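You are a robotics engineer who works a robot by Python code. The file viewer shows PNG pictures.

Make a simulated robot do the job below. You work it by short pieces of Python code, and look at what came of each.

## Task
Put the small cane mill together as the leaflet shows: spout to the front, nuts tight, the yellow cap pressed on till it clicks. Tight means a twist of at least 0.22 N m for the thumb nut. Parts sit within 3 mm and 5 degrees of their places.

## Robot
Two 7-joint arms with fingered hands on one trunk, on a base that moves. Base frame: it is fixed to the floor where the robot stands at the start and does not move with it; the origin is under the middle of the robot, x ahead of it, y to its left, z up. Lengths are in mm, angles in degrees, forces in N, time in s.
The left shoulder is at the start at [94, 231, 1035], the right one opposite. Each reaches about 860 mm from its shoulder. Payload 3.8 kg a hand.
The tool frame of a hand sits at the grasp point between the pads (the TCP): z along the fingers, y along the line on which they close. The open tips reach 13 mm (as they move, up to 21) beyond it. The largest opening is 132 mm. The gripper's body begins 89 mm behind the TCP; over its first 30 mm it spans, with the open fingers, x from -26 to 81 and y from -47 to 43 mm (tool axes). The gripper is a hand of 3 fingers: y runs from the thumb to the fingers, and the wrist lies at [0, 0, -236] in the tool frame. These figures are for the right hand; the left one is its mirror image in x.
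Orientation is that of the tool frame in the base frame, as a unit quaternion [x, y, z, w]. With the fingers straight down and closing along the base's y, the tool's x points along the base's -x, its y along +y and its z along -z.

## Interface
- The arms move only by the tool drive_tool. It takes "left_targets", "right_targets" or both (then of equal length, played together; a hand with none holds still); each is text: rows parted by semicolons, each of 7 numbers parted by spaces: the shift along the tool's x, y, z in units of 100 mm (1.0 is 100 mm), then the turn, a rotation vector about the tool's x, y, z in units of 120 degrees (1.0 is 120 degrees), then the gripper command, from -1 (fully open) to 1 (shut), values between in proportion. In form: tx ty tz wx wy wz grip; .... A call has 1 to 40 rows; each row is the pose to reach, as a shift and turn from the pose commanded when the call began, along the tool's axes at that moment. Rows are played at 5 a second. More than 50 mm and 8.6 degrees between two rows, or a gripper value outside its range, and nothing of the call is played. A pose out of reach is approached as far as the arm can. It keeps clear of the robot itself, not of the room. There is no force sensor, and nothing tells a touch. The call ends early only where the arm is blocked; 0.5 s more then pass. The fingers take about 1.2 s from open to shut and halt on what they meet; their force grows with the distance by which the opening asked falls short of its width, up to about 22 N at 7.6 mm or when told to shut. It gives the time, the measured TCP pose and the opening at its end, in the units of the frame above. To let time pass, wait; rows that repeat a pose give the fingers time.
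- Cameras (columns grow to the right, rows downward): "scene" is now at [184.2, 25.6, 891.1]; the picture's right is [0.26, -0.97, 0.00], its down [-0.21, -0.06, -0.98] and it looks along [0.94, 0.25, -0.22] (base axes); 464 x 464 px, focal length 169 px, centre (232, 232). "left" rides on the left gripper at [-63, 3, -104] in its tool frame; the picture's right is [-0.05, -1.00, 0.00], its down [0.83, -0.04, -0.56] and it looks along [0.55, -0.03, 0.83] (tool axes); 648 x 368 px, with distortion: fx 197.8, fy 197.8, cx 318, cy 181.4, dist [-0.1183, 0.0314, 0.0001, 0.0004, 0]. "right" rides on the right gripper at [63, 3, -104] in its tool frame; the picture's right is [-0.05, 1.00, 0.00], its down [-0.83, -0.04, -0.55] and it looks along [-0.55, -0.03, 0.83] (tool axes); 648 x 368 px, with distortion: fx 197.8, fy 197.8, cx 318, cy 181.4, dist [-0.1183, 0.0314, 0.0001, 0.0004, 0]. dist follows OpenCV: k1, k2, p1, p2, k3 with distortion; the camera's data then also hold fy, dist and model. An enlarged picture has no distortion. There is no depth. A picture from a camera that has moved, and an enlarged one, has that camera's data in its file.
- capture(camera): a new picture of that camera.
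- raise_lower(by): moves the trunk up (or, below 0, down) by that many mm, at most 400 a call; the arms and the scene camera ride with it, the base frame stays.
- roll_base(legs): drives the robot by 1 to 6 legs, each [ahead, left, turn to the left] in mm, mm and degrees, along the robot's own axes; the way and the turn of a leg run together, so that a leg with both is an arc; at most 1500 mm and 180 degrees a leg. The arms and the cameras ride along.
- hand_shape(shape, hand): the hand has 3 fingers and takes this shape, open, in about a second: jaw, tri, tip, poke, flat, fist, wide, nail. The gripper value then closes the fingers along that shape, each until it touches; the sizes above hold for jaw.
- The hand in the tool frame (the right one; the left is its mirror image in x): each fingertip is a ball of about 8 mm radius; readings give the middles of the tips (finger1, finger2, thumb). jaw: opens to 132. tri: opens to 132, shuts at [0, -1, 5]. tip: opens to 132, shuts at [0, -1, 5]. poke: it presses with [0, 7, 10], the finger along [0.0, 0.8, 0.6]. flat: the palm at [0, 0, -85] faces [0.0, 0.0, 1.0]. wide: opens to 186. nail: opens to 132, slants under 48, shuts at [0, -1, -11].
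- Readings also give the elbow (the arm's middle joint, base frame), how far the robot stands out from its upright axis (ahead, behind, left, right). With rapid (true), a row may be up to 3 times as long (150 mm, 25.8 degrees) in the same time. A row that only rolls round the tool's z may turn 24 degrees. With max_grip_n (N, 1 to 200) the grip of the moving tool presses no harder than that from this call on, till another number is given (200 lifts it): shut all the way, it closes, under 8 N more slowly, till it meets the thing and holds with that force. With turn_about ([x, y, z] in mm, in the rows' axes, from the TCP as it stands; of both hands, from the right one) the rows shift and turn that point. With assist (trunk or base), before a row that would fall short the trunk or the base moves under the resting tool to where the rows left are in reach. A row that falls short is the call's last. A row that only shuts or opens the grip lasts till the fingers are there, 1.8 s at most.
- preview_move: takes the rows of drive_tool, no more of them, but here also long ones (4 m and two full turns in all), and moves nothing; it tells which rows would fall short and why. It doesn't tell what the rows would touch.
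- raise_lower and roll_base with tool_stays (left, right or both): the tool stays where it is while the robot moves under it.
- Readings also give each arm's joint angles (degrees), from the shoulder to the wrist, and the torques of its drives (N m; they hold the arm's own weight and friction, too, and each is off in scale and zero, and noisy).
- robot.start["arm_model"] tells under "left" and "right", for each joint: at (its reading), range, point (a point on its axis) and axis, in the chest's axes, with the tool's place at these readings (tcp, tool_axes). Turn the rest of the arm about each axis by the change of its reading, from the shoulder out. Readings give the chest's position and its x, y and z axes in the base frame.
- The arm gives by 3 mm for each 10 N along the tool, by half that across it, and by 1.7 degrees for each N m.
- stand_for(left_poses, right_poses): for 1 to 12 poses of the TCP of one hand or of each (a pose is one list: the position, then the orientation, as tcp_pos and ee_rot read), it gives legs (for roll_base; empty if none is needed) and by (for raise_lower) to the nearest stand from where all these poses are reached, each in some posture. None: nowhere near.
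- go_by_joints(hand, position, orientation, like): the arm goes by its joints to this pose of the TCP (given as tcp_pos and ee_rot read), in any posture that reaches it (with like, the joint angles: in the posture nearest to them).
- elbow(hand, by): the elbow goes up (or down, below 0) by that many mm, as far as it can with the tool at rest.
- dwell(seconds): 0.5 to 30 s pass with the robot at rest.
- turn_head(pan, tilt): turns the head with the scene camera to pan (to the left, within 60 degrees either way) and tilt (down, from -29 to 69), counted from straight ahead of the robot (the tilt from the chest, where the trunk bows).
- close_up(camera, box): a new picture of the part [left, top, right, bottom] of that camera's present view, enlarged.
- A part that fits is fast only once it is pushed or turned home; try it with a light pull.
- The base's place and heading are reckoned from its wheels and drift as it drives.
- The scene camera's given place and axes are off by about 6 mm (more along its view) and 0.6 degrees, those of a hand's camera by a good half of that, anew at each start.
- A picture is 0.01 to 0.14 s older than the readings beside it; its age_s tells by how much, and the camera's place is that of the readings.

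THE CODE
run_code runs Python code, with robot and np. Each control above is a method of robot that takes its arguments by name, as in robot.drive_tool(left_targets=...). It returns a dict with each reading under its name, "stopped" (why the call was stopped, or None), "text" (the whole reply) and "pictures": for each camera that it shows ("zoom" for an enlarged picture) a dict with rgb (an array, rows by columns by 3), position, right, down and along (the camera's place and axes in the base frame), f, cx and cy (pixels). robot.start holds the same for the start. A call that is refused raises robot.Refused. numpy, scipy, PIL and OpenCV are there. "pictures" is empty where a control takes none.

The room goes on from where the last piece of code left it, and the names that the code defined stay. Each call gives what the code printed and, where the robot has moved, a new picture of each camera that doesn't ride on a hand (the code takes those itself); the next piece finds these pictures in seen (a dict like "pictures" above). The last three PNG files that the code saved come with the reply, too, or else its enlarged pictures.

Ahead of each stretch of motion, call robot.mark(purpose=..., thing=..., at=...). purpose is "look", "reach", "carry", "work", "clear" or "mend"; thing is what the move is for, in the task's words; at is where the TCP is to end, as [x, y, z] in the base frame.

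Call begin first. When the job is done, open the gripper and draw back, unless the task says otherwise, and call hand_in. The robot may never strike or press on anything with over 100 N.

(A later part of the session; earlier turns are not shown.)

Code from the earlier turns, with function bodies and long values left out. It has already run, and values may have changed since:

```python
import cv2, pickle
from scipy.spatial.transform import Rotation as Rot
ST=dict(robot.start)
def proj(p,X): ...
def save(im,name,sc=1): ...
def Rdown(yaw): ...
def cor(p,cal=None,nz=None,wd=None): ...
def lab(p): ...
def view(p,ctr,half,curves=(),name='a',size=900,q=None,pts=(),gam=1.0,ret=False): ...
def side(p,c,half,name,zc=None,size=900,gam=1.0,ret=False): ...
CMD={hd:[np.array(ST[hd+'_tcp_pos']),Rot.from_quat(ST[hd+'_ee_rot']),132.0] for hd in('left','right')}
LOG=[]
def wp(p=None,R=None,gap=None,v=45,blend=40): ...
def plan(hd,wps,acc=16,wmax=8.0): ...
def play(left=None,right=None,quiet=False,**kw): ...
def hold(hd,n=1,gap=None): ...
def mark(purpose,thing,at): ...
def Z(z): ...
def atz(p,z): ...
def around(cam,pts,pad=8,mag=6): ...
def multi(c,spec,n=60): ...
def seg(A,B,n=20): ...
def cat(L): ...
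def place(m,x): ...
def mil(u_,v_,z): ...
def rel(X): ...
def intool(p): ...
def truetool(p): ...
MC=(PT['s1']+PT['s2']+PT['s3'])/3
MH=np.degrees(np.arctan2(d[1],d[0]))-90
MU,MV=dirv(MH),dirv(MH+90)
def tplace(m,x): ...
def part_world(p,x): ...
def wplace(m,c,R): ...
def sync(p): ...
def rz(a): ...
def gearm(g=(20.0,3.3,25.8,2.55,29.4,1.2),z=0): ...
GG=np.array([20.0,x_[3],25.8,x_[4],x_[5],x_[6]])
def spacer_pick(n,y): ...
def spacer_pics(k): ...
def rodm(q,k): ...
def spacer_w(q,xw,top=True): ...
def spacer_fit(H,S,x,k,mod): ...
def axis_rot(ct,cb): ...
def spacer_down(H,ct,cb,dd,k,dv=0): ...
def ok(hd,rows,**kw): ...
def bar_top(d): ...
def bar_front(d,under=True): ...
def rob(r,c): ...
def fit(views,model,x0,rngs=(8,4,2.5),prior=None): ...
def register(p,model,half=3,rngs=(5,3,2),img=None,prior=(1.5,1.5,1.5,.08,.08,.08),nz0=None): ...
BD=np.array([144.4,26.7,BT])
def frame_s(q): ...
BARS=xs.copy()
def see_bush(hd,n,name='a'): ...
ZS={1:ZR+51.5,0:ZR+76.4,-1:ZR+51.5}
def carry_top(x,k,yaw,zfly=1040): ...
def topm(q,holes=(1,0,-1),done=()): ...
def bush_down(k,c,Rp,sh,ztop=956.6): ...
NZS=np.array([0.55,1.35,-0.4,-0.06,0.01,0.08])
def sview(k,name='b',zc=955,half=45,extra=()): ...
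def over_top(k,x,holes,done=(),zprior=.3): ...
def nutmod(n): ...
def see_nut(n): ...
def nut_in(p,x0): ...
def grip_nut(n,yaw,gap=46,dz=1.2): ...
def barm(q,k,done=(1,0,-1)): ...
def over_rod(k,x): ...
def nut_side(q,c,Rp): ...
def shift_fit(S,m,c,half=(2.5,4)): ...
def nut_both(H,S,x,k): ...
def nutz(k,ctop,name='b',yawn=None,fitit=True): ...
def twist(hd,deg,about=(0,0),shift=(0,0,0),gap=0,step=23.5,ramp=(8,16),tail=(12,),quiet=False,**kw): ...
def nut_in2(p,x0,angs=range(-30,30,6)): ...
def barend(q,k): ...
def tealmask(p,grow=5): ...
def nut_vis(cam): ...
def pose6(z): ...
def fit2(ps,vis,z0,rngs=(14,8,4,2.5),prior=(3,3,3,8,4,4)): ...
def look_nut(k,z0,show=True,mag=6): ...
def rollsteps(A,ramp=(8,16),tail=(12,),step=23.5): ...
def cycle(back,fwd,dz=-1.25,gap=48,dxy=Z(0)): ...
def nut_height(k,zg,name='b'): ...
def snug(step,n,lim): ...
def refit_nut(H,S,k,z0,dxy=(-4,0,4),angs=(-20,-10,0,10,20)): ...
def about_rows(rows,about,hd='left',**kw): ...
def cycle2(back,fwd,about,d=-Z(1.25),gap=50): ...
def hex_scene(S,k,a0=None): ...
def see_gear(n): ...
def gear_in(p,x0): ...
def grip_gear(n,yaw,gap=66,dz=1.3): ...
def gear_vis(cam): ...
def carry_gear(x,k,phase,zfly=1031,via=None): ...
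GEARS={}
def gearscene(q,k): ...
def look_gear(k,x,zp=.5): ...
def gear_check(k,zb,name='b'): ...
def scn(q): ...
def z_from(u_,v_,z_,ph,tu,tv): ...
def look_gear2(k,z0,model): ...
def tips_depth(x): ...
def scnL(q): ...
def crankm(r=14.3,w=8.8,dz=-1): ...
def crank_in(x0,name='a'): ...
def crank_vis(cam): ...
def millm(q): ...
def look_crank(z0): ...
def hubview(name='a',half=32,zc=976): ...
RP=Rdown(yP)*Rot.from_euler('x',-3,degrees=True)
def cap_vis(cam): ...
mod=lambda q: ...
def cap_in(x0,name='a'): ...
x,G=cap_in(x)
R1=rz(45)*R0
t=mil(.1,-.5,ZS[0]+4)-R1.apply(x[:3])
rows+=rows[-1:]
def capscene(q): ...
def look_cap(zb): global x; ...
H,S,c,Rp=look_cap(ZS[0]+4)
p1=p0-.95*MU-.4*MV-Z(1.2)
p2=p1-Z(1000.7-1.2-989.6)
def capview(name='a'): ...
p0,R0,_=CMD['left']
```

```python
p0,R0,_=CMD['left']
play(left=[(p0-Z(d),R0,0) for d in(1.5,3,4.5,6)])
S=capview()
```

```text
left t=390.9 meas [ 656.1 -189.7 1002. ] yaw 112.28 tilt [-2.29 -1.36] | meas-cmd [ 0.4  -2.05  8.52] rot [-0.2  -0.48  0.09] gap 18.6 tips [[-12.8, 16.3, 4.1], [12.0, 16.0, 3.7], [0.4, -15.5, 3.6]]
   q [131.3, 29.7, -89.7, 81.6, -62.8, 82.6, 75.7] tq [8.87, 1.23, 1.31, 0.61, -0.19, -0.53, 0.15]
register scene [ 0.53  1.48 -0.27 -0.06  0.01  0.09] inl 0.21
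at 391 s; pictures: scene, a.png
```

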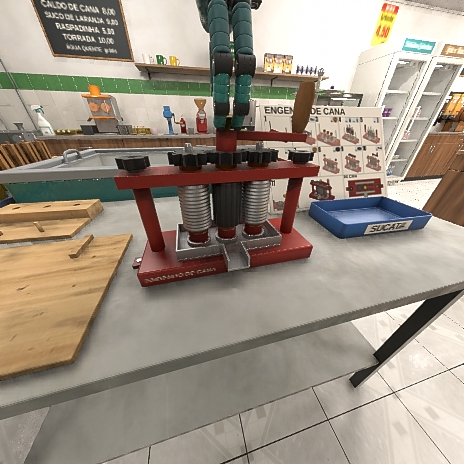

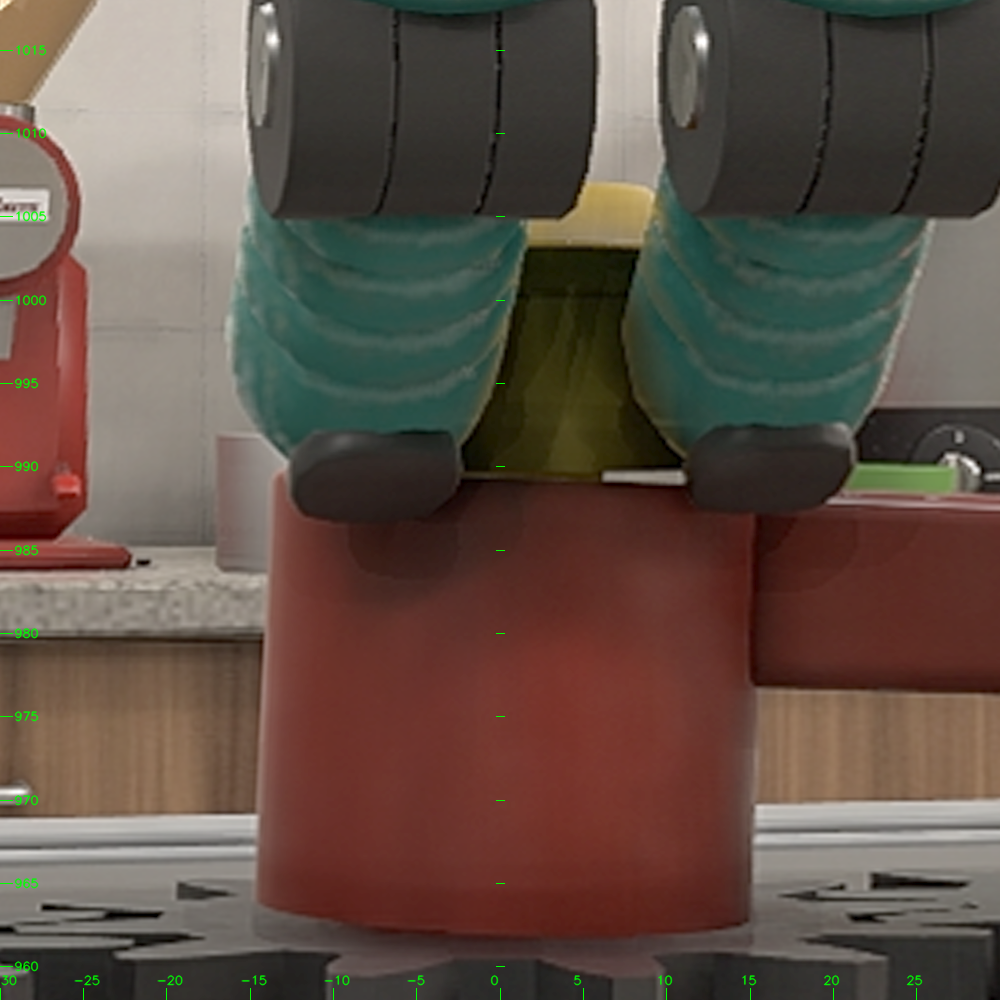

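```python
p0,R0,_=CMD['left']; mark('work','yellow cap',p0+Z(12))
play(left=[(p0+Z(d),R0,0) for d in(3,6.5,9,10.8,12)])
S=capview()
```

```text
left t=392.3 meas [ 657.8 -190.4 1003.6] yaw 112.27 tilt [-2.61 -1.01] | meas-cmd [ 2.1  -2.75 -1.88] rot [ 0.15 -0.16  0.07] gap 17.1 tips [[-11.4, 16.2, 5.2], [12.0, 16.0, 3.7], [-0.1, -16.1, 3.7]]
   q [131.7, 29.6, -89.6, 81.5, -62.5, 83.2, 75.8] tq [18.93, 6.81, 7.62, -2.47, 0.14, 0.2, 0.15]
register scene [ 0.61  1.42 -0.29 -0.06  0.01  0.08] inl 0.26
at 392 s; pictures: scene, a.png
```

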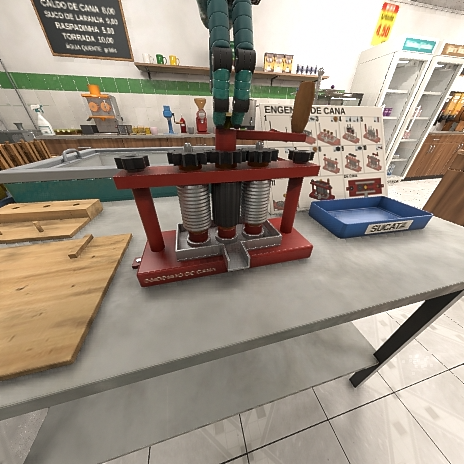

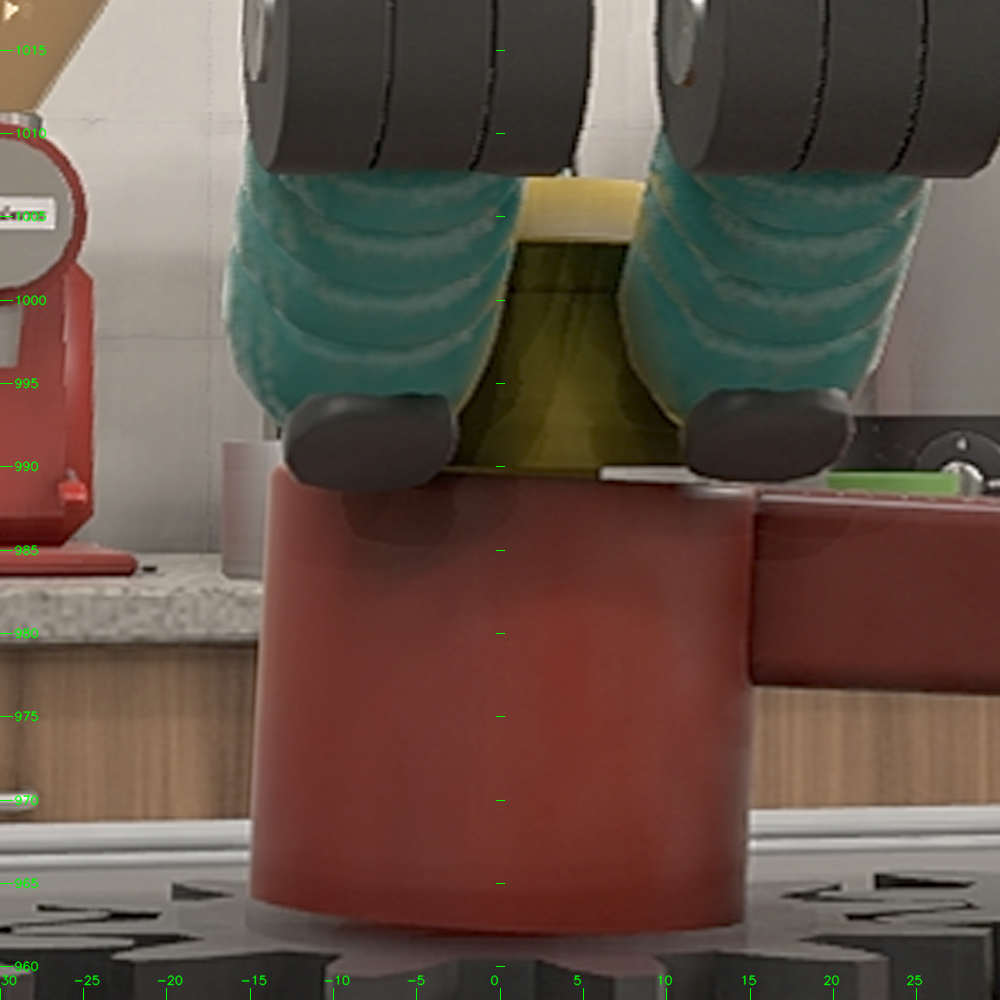

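```python
AM=robot.start['arm_model']['left']; print(str(AM)[:900]); print([k for k in ST if 'chest' in k]); print({k:ST[k] for k in ST if 'chest' in k})
for hd,c_,st in LOG[-7:]: print(round(st['time'],1),np.round(c_[0],1),st['left_tcp_pos'] if 'left_tcp_pos' in st else '',st['left_joint torques'])
```

```text
{'at': [168.51, 82.42, -87.37, 102.78, -46.06, 115.16, -25.92], 'range': [[-66.0, 170.0], [-23.0, 147.0], [-147.0, 147.0], [2.0, 144.0], [-164.0, 164.0], [-115.0, 115.0], [-172.0, 172.0]], 'point': [[20.0, 173.9, 0.0], [24.1, 231.0, 38.6], [32.1, 303.1, 102.5], [55.0, 451.9, 273.3], [69.2, 391.5, 351.4], [92.2, 226.9, 466.7], [121.1, 226.9, 419.9]], 'axis': [[0.0, -0.9553, -0.2955], [-0.9799, -0.0589, 0.1904], [-0.0835, -0.7461, -0.6605], [0.9872, 0.0284, -0.1569], [-0.114, 0.8137, -0.5699], [0.7652, 0.4378, 0.472], [-0.525, 0.0001, 0.8511]], 'slides': [False, False, False, False, False, False, False], 'tcp': [216.3, 226.8, 265.6], 'tool_axes': [[-0.8511, -0.0007, -0.525], [-0.0006, 1.0, -0.0004], [0.525, -0.0001, -0.8511]]}
['chest position', 'chest axes']
{'chest position': [234.0, -286.7, 1127.5], 'chest axes': [[0.8668, 0.3607, -0.3443], [-0.3841, 0.9233, 0.0001], [0.3179, 0.1321, 0.9389]]}
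382.6 [556.   66.7 803.6] [557.9, 66.7, 805.8] [13.83, 3.52, 5.36, 0.6, 0.11, -0.07, 0.05]
383.7 [556.   66.7 823.6] [557.1, 66.2, 825.4] [13.57, 3.86, 5.95, 0.71, 0.2, 0.07, 0.06]
387.2 [ 655.9 -188.  1016.5] [657.4, -188.5, 1016.7] [14.92, 5.58, 5.28, -1.15, 0.06, -0.15, 0.15]
388.4 [ 655.7 -187.6 1006. ] [657.1, -189.7, 1007.7] [14.46, 4.89, 5.13, -1.03, 0.1, -0.22, 0.06]
389.7 [ 655.7 -187.6  999.5] [657.2, -191.0, 1003.8] [11.49, 2.67, 2.8, -0.19, 0.01, -0.42, 0.15]
390.9 [ 655.7 -187.6  993.5] [656.1, -189.7, 1002.0] [8.87, 1.23, 1.31, 0.61, -0.19, -0.53, 0.15]
392.3 [ 655.7 -187.6 1005.5] [657.8, -190.4, 1003.6] [18.93, 6.81, 7.62, -2.47, 0.14, 0.2, 0.15]
at 392 s; pictures: none, as the robot has not moved
```

```python
def jac():
    q=np.array(ST['left_joint angles']); P=np.array(AM['point'],float); A=np.array(AM['axis'],float); t=np.array(AM['tcp'],float)
    for j in range(7):
        R=Rot.from_rotvec(A[j]/np.linalg.norm(A[j])*(q[j]-AM['at'][j]),degrees=True)
        if j<6: P[j+1:]=P[j]+R.apply(P[j+1:]-P[j]); A[j+1:]=R.apply(A[j+1:])
        t=P[j]+R.apply(t-P[j])
    C=np.array(ST['chest axes']); print('fk',np.array(ST['chest position'])+t@C)
    return np.cross(A,t-P)@C/1000
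J=jac(); t0=np.array([14.92,5.58,5.28,-1.15,0.06,-0.15,0.15]); w=1/np.array([.6,.6,.5,.4,.12,.12,.05])
print(J[:,2])
for hd,c_,st in LOG[-4:]:
    F=np.linalg.lstsq(J*w[:,None],(np.array(st['left_joint torques'])-t0)*w,rcond=None)[0]; print(round(c_[0][2],1),'force of the hand on the cap',np.round(F,1))
```

```text
fk [ 656.78 -190.3  1003.33]
[ 0.42  0.2   0.29 -0.12  0.01  0.    0.  ]
1006.0 force of the hand on the cap [-0.  -0.4 -1.2]
999.5 force of the hand on the cap [ 0.4 -1.1 -9.4]
993.5 force of the hand on the cap [  1.   -1.2 -15.7]
1005.5 force of the hand on the cap [-0.7  0.9  9.3]
at 392 s; pictures: none, as the robot has not moved
```

```python
p0,R0,_=CMD['left']; end=mil(-70,240,1060); mark('clear','yellow cap',end)
play(left=[(p0-Z(1.5),R0,40)],quiet=True)
p0=CMD['left'][0]
rows=plan('left',[wp(p0+Z(25),R0,42,v=20,blend=8),wp(atz(p0,1060),None,None,blend=25),wp(end,Rdown(MH+60),60)]); ok('left',rows); play(left=rows)
S=around('scene',[mil(a,j,zz) for j in(-175,175) for zz in(785,1055) for a in(-60,0)],4)
register(S,lambda q:place(bar_front(BD,False),BARS),half=0,rngs=(6,3,2),prior=(.3,.3,1,.03,.03,.03),nz0=NZS)
save(S['rgb'],'a',1)
side(S,mil(0,-.5,988),30,'b',gam=.7,size=1000)
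```

```text
left t=395.8 meas [ 499.5    5.4 1062.3] yaw 81.97 tilt [0.11 0.4 ] | meas-cmd [ 1.62 -1.77  2.3 ] rot [ 0.4  -0.11 -0.21] gap 59.9 tips [[-11.8, 38.1, 5.2], [11.6, 37.6, 5.6], [-0.4, -38.8, 4.1]]
   q [128.9, 75.9, -81.1, 121.8, -62.4, 90.5, 43.1] tq [11.61, 0.47, 4.88, -2.09, 0.14, 0.01, 0.13]
register scene [ 0.4   1.09 -0.09 -0.1  -0.    0.07] inl 0.41
at 396 s; pictures: scene, b.png
```

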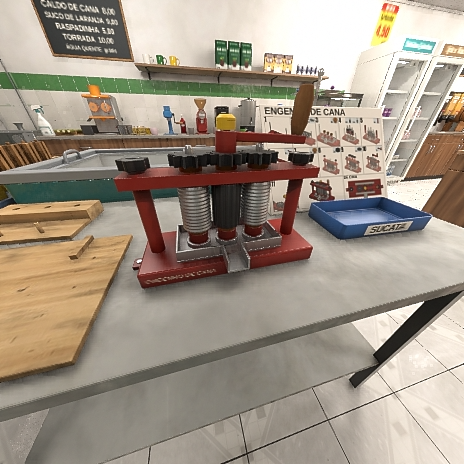

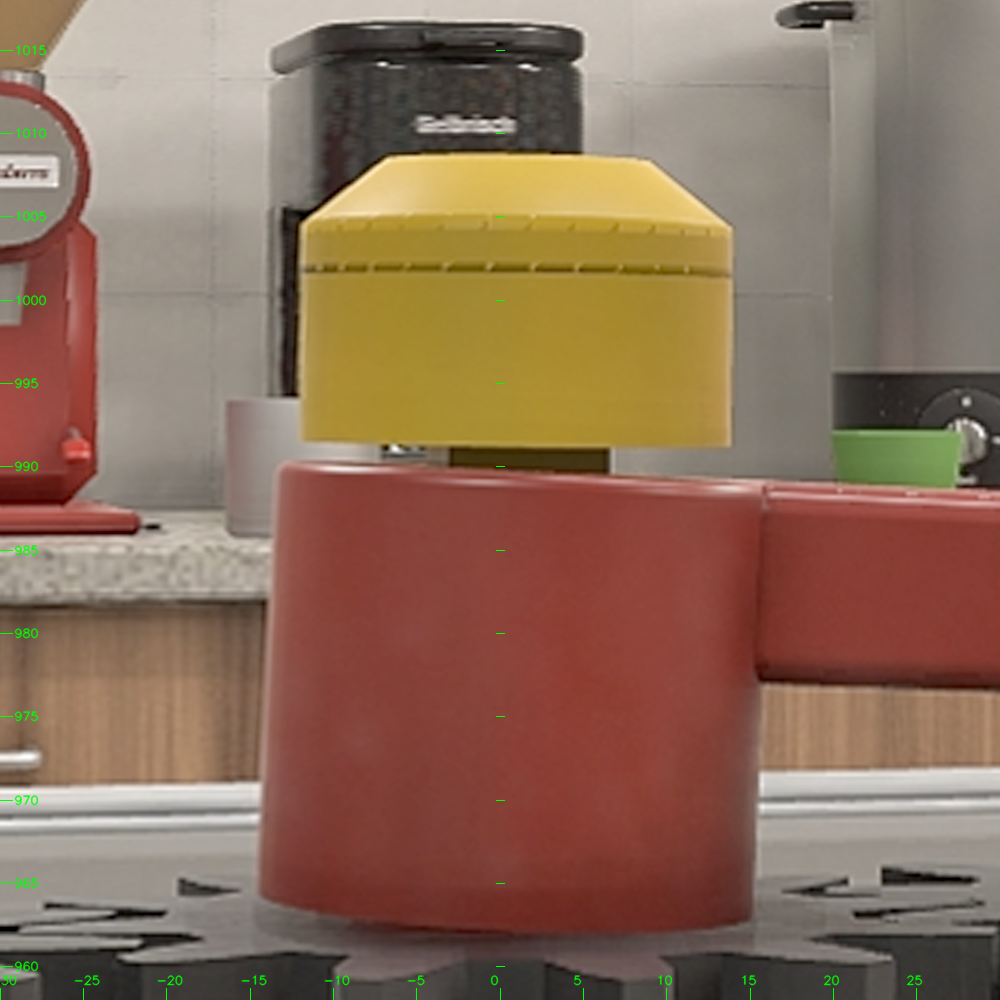

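```python
RC=rz(45)*RP; g=mil(2.5,-1.0,1005.8); mark('mend','yellow cap',g)
rows=plan('left',[wp(atz(g,1058),RC,32,blend=28),wp(atz(g,1030),RC,32,v=25)]); rows+=rows[-1:]; ok('left',rows); play(left=rows)
H=around('left',[mil(a,b,963) for a in(-32,32) for b in(-10,85)]+[mil(a,b,1000) for a in(-20,20) for b in(-20,20)],4,6)
register(H,capscene,half=3,prior=(2,2,1.0,.06,.06,.1))
c0=mil(.1,-1.3,991.1); q=cor(H); m=cap_vis(q['position']-c0)
xx,i=fit([(q,lab(H),tealmask(H))],lambda x,i:(m[0]+[x[0],x[1],991.1],m[1]),c0[:2],(14,8,4,2.5)); c0=atz(xx,991.1); print('cap',rel(c0),i['inl'],'tool',rel(truetool(H)[0]))
view(H,mil(0,15,991),50,[(m[0]+c0,m[1]),capscene(q)],'a',gam=.7)
```

```text
left t=398.0 meas [ 656.4 -190.2 1028.8] yaw 112.17 tilt [-2.7  -0.94] | meas-cmd [ 0.4  -1.57 -1.2 ] rot [ 0.19 -0.07 -0.01] gap 30.9 tips [[-11.3, 24.6, 6.2], [11.7, 23.8, 5.7], [-0.7, -25.3, 3.9]]
   q [133.8, 29.9, -88.5, 79.6, -60.7, 85.9, 74.7] tq [15.48, 5.59, 5.13, -1.41, 0.1, -0.14, 0.06]
register left [ 0.19  3.1   0.29  0.03 -0.02  0.02] inl 0.34
cap [  0.36  -1.76 991.1 ] 0.35 tool [   3.13   -0.3  1029.02]
at 398 s; pictures: scene, a.png
```

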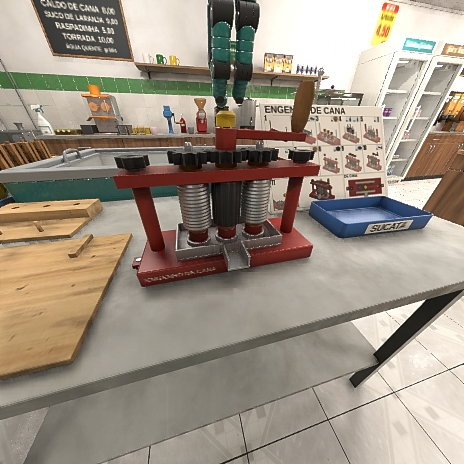

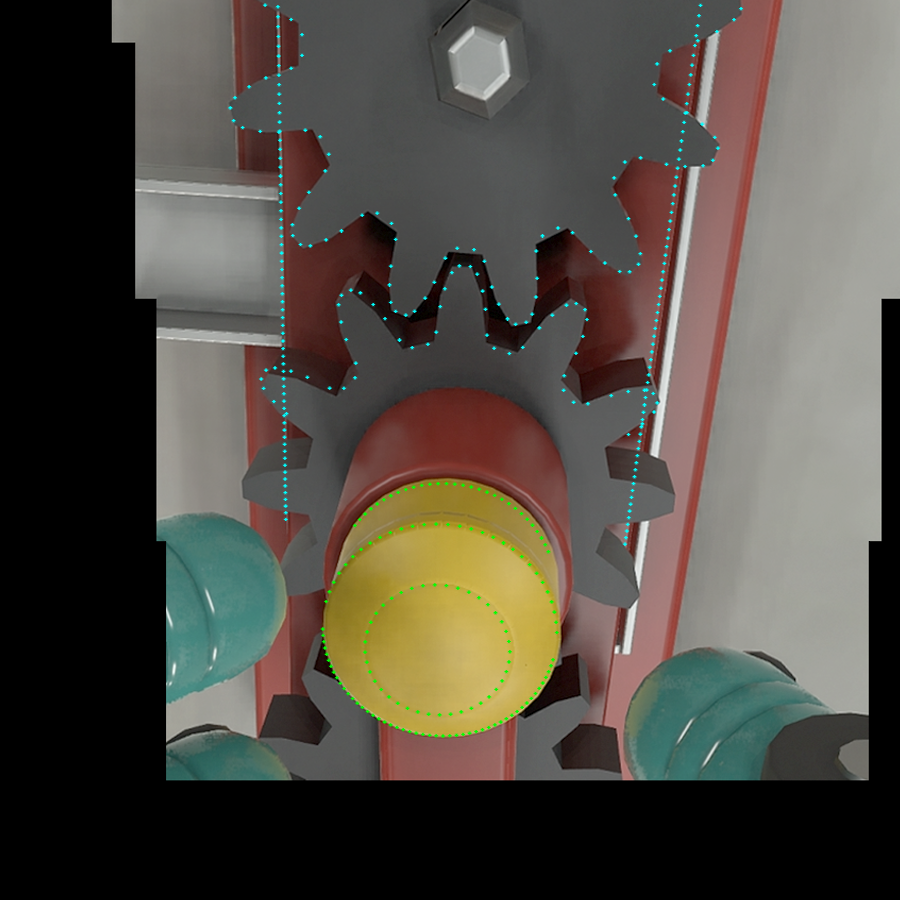

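```python
sync(H); g=mil(2.8,-1.5,1005.3)
play(left=plan('left',[wp(g+Z(10),RC,30,v=14,blend=4),wp(g,RC,30,v=8)]),quiet=True)
play(left=hold('left',1,0),max_grip_n=200)
def force():
    F=np.linalg.lstsq(J*w[:,None],(np.array(ST['left_joint torques'])-t0)*w,rcond=None)[0]; print('force of the hand',np.round(F,1)); return F
w=1/np.array([.6,.6,.5,.4,.12,.12,.05]); t0=np.array([14.95,5.45,5.25,-1.15,0.08,-0.16,0.1]); force()
S=capview('a')
p0,R0,_=CMD['left']; play(left=[(p0+Z(d),R0,0) for d in(1,2.2)]); force()
S=capview('b')
```

```text
sync left [ 0.32  0.89 -0.98] [ 0.11 -0.14  0.06] -> [ 0.01 -0.01  0.01]
left t=400.0 meas [ 656.7 -191.4 1009.2] yaw 112.17 tilt [-2.7  -0.94] | meas-cmd [ 0.23 -2.42  3.9 ] rot [ 0.19 -0.07 -0.01] gap 18.1 tips [[-12.2, 16.4, 5.7], [12.0, 15.9, 5.1], [-0.1, -16.3, 2.7]]
   q [132.2, 29.5, -89.4, 81.0, -62.1, 83.7, 75.6] tq [15.08, 4.81, 5.33, -1.63, 0.15, -0.09, 0.05]
force of the hand [-0.2 -0.   0.4]
register scene [ 0.54  1.5  -0.23 -0.06  0.01  0.09] inl 0.21
left t=400.8 meas [ 656.7 -191.1 1008.9] yaw 112.11 tilt [-2.71 -0.94] | meas-cmd [ 0.23 -2.12  1.4 ] rot [ 0.19 -0.07 -0.07] gap 17.3 tips [[-12.2, 16.4, 5.7], [12.0, 15.9, 5.1], [-0.1, -16.3, 2.7]]
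   q [132.3, 29.5, -89.3, 80.8, -62.0, 83.9, 75.5] tq [15.89, 5.28, 5.1, -1.87, 0.19, -0.06, 0.07]
force of the hand [-0.3  0.2  1.6]
register scene [ 0.57  1.43 -0.31 -0.06  0.01  0.08] inl 0.19
at 401 s; pictures: scene, a.png, b.png
```

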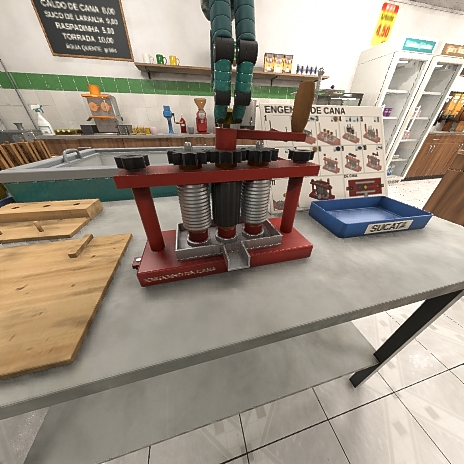

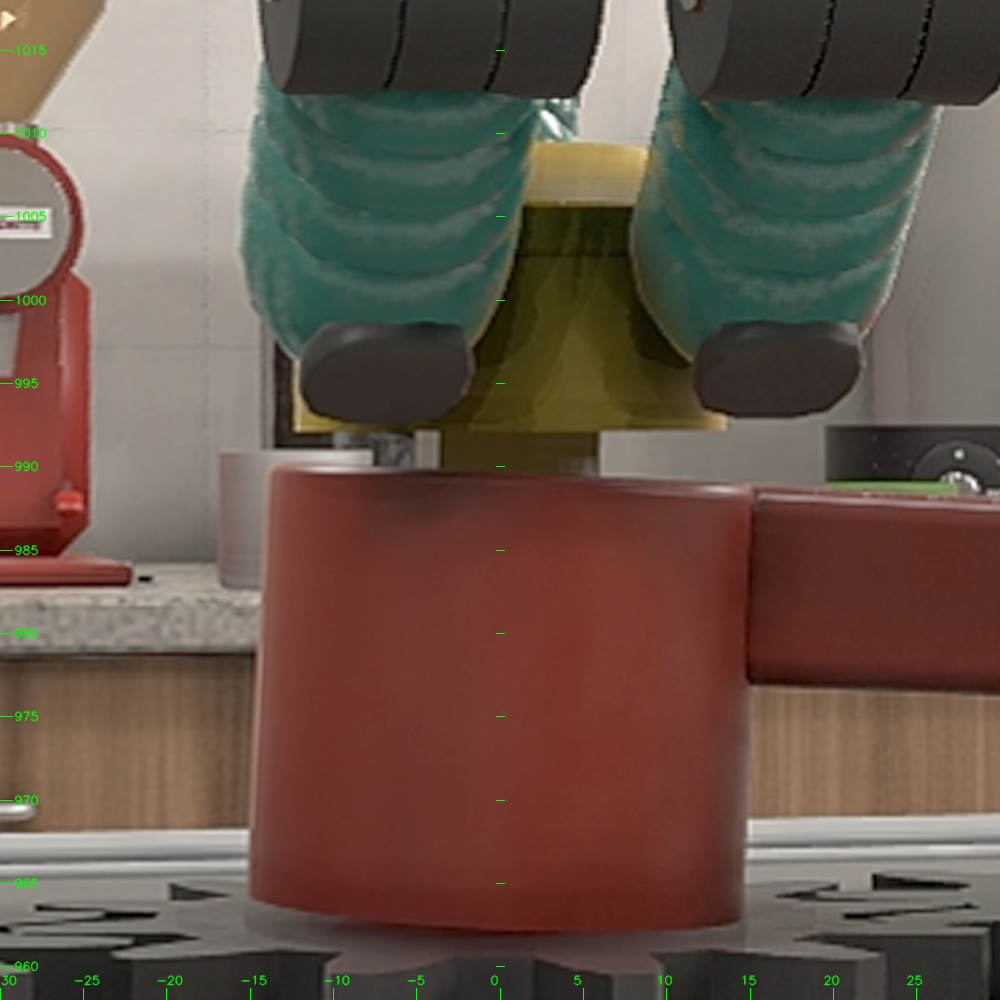

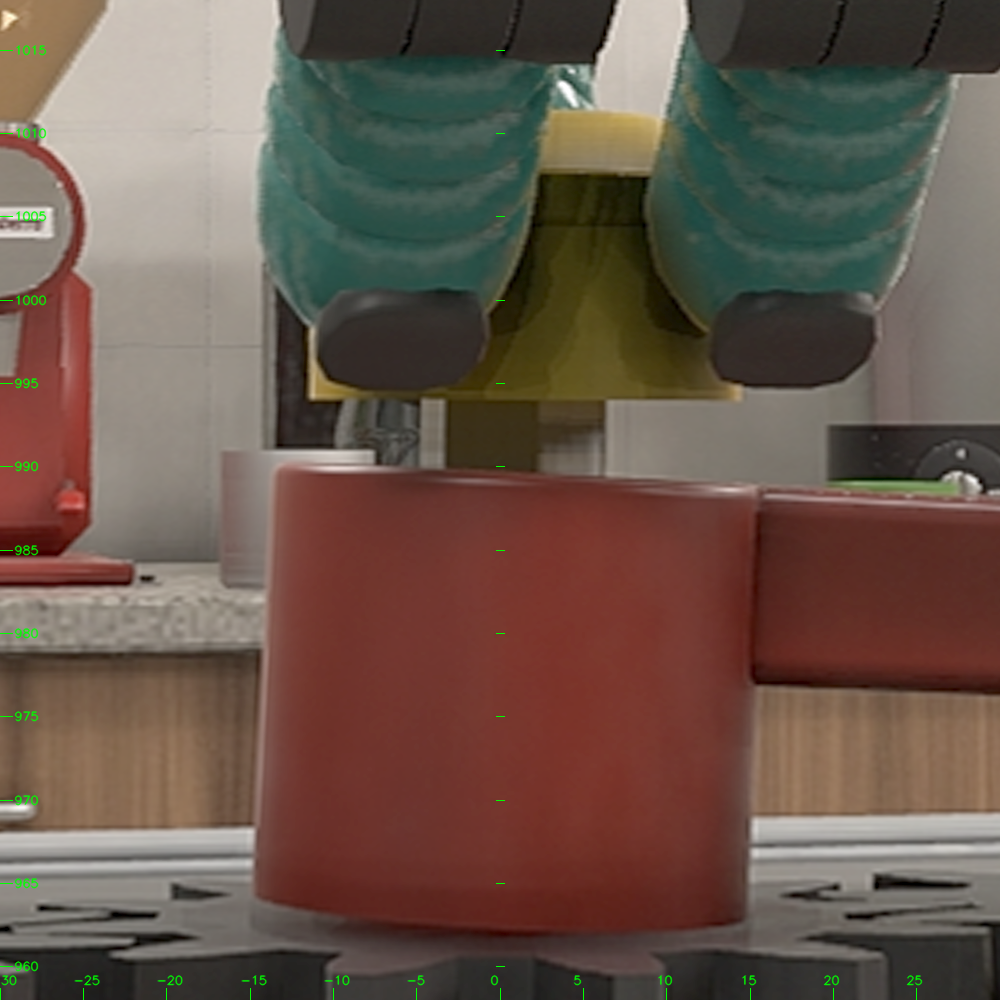

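```python
p0,R0,_=CMD['left']; pc=p0+.7*MV-Z(2.9)   # command at which the cap meets its catch
mark('mend','yellow cap',pc+Z(10))
play(left=[(pc+Z(d),R0,0) for d in(5,8.5,10.5,10.5)],quiet=True)
S=capview('a')
```

```text
register scene [ 0.55  1.47 -0.3  -0.06  0.01  0.09] inl 0.23
at 402 s; pictures: scene, a.png
```

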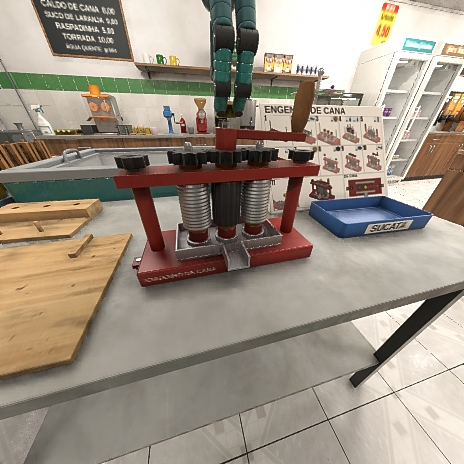

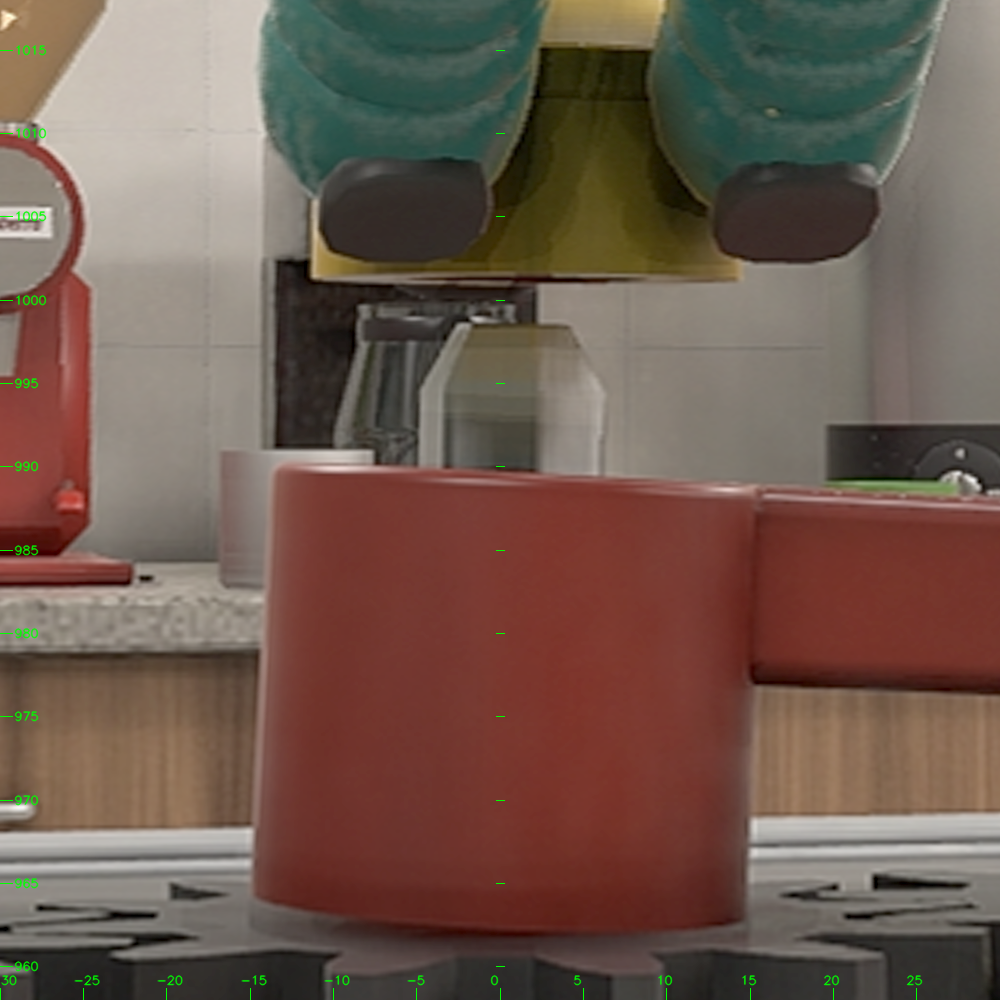

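```python
p0,R0,_=CMD['left']; pc=p0+.9*MV+.2*MU-Z(10.2)
mark('work','yellow cap',pc-Z(2))
play(left=[(pc+Z(d),R0,0) for d in(9.4,7.5,4.5,1.5,-1.5,-4.5,-7.5,-10.5)]); force()
S=capview('a')
```

```text
left t=403.6 meas [ 658.  -190.7 1002.2] yaw 112.18 tilt [-2.42 -1.13] | meas-cmd [ 1.95 -3.28  7.8 ] rot [-0.   -0.36 -0.  ] gap 18.0 tips [[-12.2, 16.4, 5.7], [12.6, 14.9, 5.3], [0.0, -15.5, 2.8]]
   q [131.6, 29.4, -89.5, 81.1, -62.7, 83.1, 75.6] tq [9.97, 2.08, 1.96, -0.51, -0.32, -0.51, 0.09]
force of the hand [  1.8  -0.6 -12.5]
register scene [ 0.57  1.46 -0.29 -0.06  0.01  0.09] inl 0.24
at 404 s; pictures: scene, a.png
```

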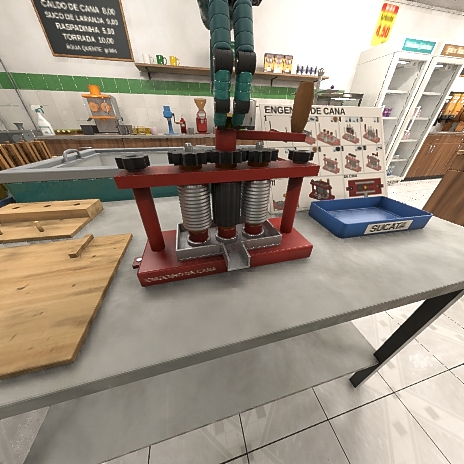

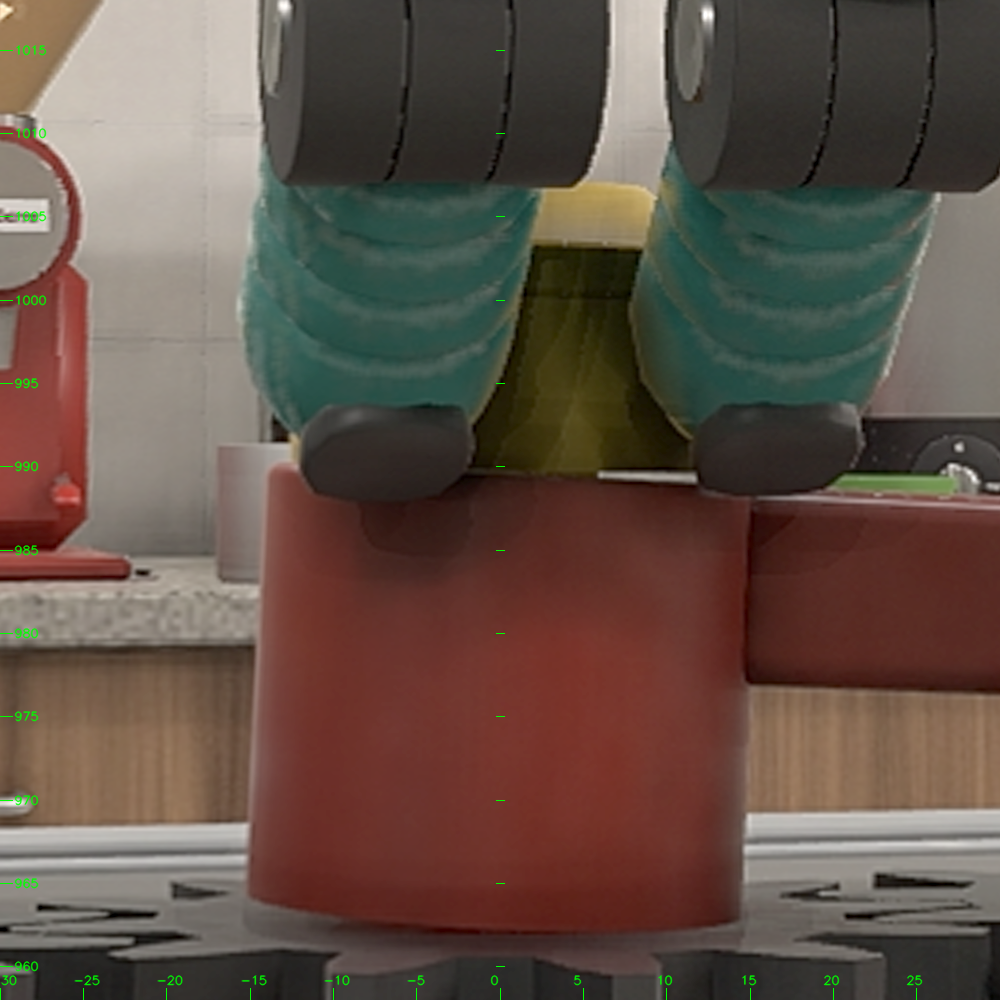

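```python
p0,R0,_=CMD['left']; mark('clear','yellow cap',p0+Z(5.3))
play(left=[(p0+Z(3),R0,0),(p0+Z(5.3),R0,0),(p0+Z(5.3),R0,32)]); force()
S=capview('a')
```

```text
left t=405.2 meas [ 657.  -190.2 1002.2] yaw 112.11 tilt [-2.55 -0.91] | meas-cmd [ 0.95 -2.78  2.5 ] rot [ 0.22 -0.23 -0.07] gap 32.9 tips [[-11.9, 24.7, 4.5], [12.0, 24.5, 5.7], [0.1, -24.2, 2.6]]
   q [131.6, 29.4, -89.6, 81.3, -62.7, 83.2, 75.8] tq [15.43, 5.27, 5.34, -1.42, 0.18, -0.1, 0.06]
force of the hand [-0.4 -0.   0.9]
register scene [ 0.61  1.38 -0.25 -0.06  0.01  0.08] inl 0.21
at 405 s; pictures: scene, a.png
```

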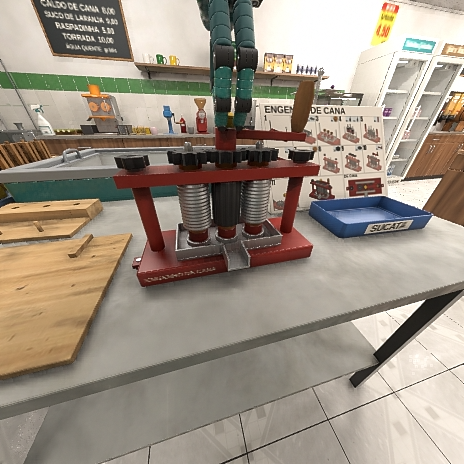

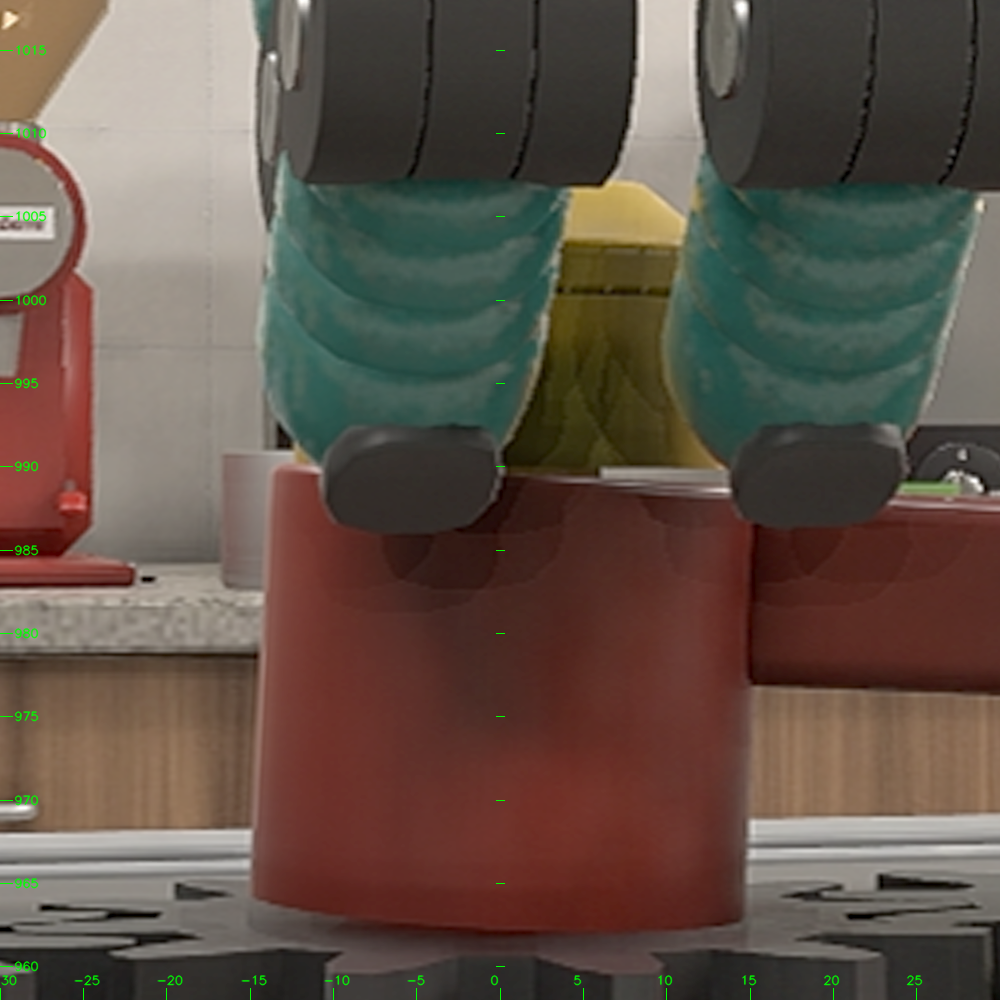

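```python
p0,R0,_=CMD['left']; pt=atz(p0+.7*MU+.7*MV,1012.5); mark('work','yellow cap',pt)
play(left=[(atz(p0,p0[2]+6),R0,30),(atz(pt,1014),R0,26),(pt+Z(6),R0,18),(pt+Z(6),R0,10.5)]+[(pt+Z(d),R0,10.5) for d in(3,0,-3,-6,-9,-11.5,-13.5)]); force()
S=capview('a')
```

```text
left t=408.7 meas [ 656.7 -190.4 1012.7] yaw 112.18 tilt [-2.23 -1.26] | meas-cmd [ 0.27 -3.89 13.7 ] rot [-0.13 -0.55  0.  ] gap 14.5 tips [[-12.6, 13.6, 5.0], [11.9, 13.1, 4.8], [-0.9, -15.4, 2.6]]
   q [132.3, 29.7, -89.7, 80.8, -61.8, 83.3, 75.1] tq [6.62, 0.0, -0.69, 2.19, -0.07, -0.72, 0.12]
force of the hand [  0.6  -2.1 -22.4]
register scene [ 0.58  1.4  -0.16 -0.06  0.01  0.08] inl 0.2
at 409 s; pictures: scene, a.png
```

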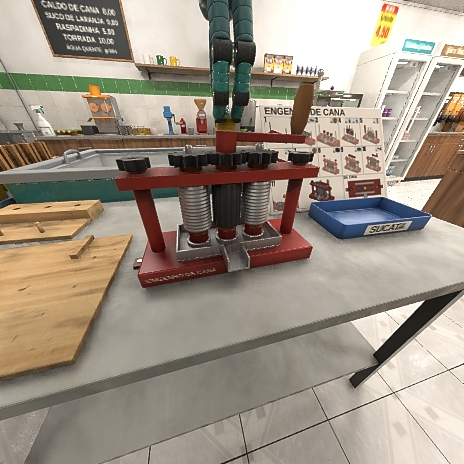

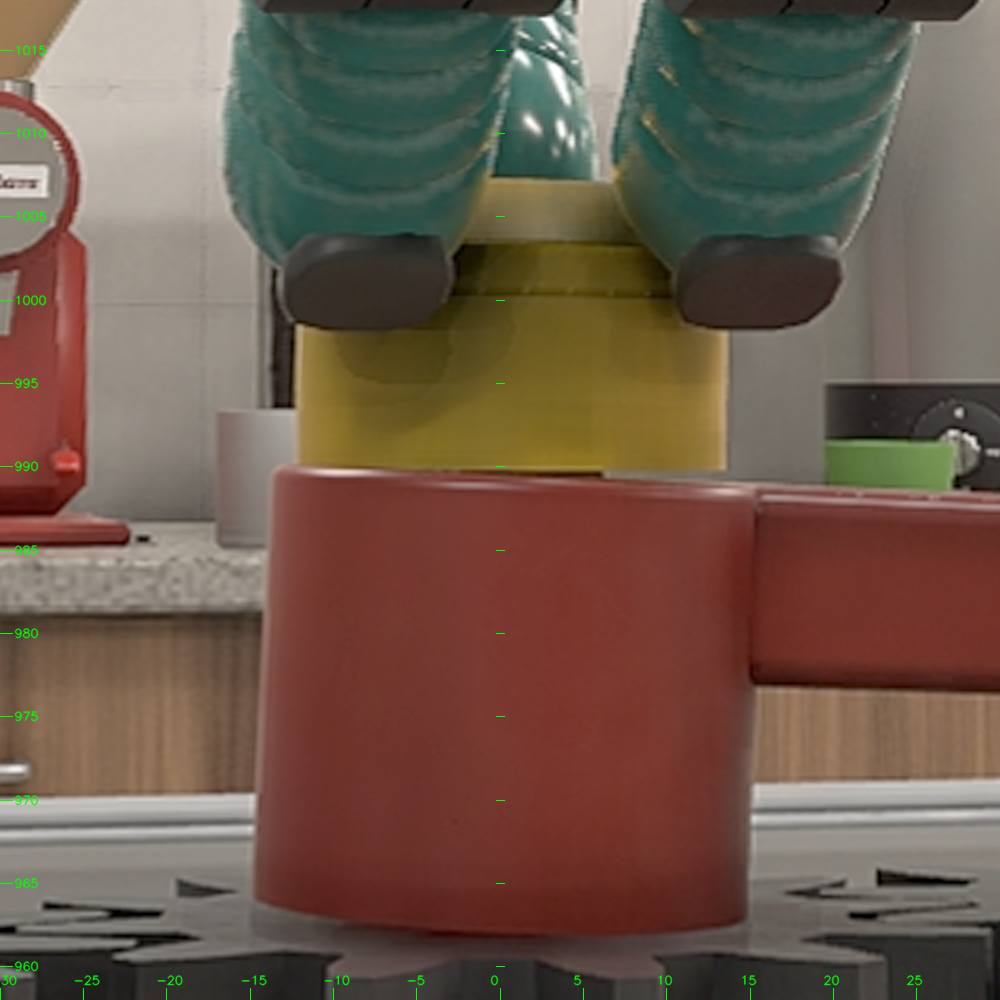

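```python
S1=S
p0,R0,_=CMD['left']; play(left=[(p0+.5*MV-Z(d),R0,10.5) for d in(2.5,5)]); force(); S2=capview('a')
mark('clear','yellow cap',pt+Z(10))
play(left=[(pt+Z(d),R0,10.5) for d in(-14,-8,-2,4,10)]); force(); S3=capview('b')
def zedge(S,s0,s1,z0,z1,u_=0):
    """height of the strongest level edge in a window of the upright plane through the shaft"""
    q=cor(S); c=mil(0,-.5,0); d=c-q['position']; d[2]=0; d/=np.linalg.norm(d); e=np.array([d[1],-d[0],0]); zz=np.arange(z0,z1,.02); ss=np.arange(s0,s1,.2)
    X=c+d*u_+ss[None,:,None]*e+zz[:,None,None]*np.array([0,0,1.]); w_=proj(q,X)-.5
    im=cv2.remap(cv2.GaussianBlur(S['rgb'].astype(np.float32),(0,0),.7),w_[...,0].astype(np.float32),w_[...,1].astype(np.float32),cv2.INTER_CUBIC).mean(1)
    g_=np.linalg.norm(im[12:]-im[:-12],axis=1); k_=g_>.7*g_.max(); return round(float((zz[6:-6][k_]*g_[k_]).sum()/g_[k_].sum()),2)
W_={'cap bottom right':(8,12.5,989.45,990.8,-6),'hub top left':(-13.2,-12.6,989,990.7,0),'arm top':(16,19,988,989.6,-8),'arm under 20':(18,24,976,978,-8),'arm under 55':(50,60,974,977.5,0),'hub bottom':(-8,-3,961.5,964.5,-13),'gear bottom':(-28,-24,945,951,-10),'bar edge':(-20,20,937,943,-27)}
for k_,v_ in W_.items(): print(k_,[zedge(s_,*v_) for s_ in(S1,S2,S3)])
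```

```text
left t=409.3 meas [ 656.6 -190.3 1012.3] yaw 112.18 tilt [-1.97 -1.29] | meas-cmd [ 0.36 -4.26 18.3 ] rot [-0.16 -0.8   0.01] gap 15.2 tips [[-12.0, 13.5, 3.4], [11.9, 13.1, 4.8], [-0.9, -15.4, 2.6]]
   q [132.2, 29.9, -89.7, 81.0, -61.9, 83.0, 75.2] tq [2.05, -1.45, -3.23, 3.3, -0.21, -0.8, 0.1]
force of the hand [  0.9  -2.1 -32.2]
register scene [ 0.58  1.45 -0.26 -0.06  0.01  0.08] inl 0.22
left t=411.3 meas [ 658.2 -190.5 1023.7] yaw 112.17 tilt [-2.7  -0.94] | meas-cmd [ 1.77 -3.99  1.2 ] rot [ 0.19 -0.07 -0.01] gap 11.1 tips [[-11.2, 12.8, 5.1], [12.1, 12.7, 4.7], [0.0, -14.4, 3.7]]
   q [133.1, 29.7, -89.1, 79.9, -61.0, 85.0, 74.7] tq [15.24, 4.69, 5.12, -1.32, 0.13, -0.15, 0.11]
force of the hand [-0.1 -0.2 -0.1]
register scene [ 0.58  1.31 -0.23 -0.07  0.01  0.08] inl 0.22
cap bottom right [989.89, 989.85, 990.04]
hub top left [989.73, 989.68, 989.83]
arm top [988.15, 988.15, 988.18]
arm under 20 [977.15, 977.17, 977.21]
arm under 55 [975.54, 975.6, 975.56]
hub bottom [963.16, 963.32, 963.17]
gear bottom [948.13, 948.13, 948.16]
bar edge [941.46, 941.36, 941.38]
at 411 s; pictures: scene, a.png, b.png
```

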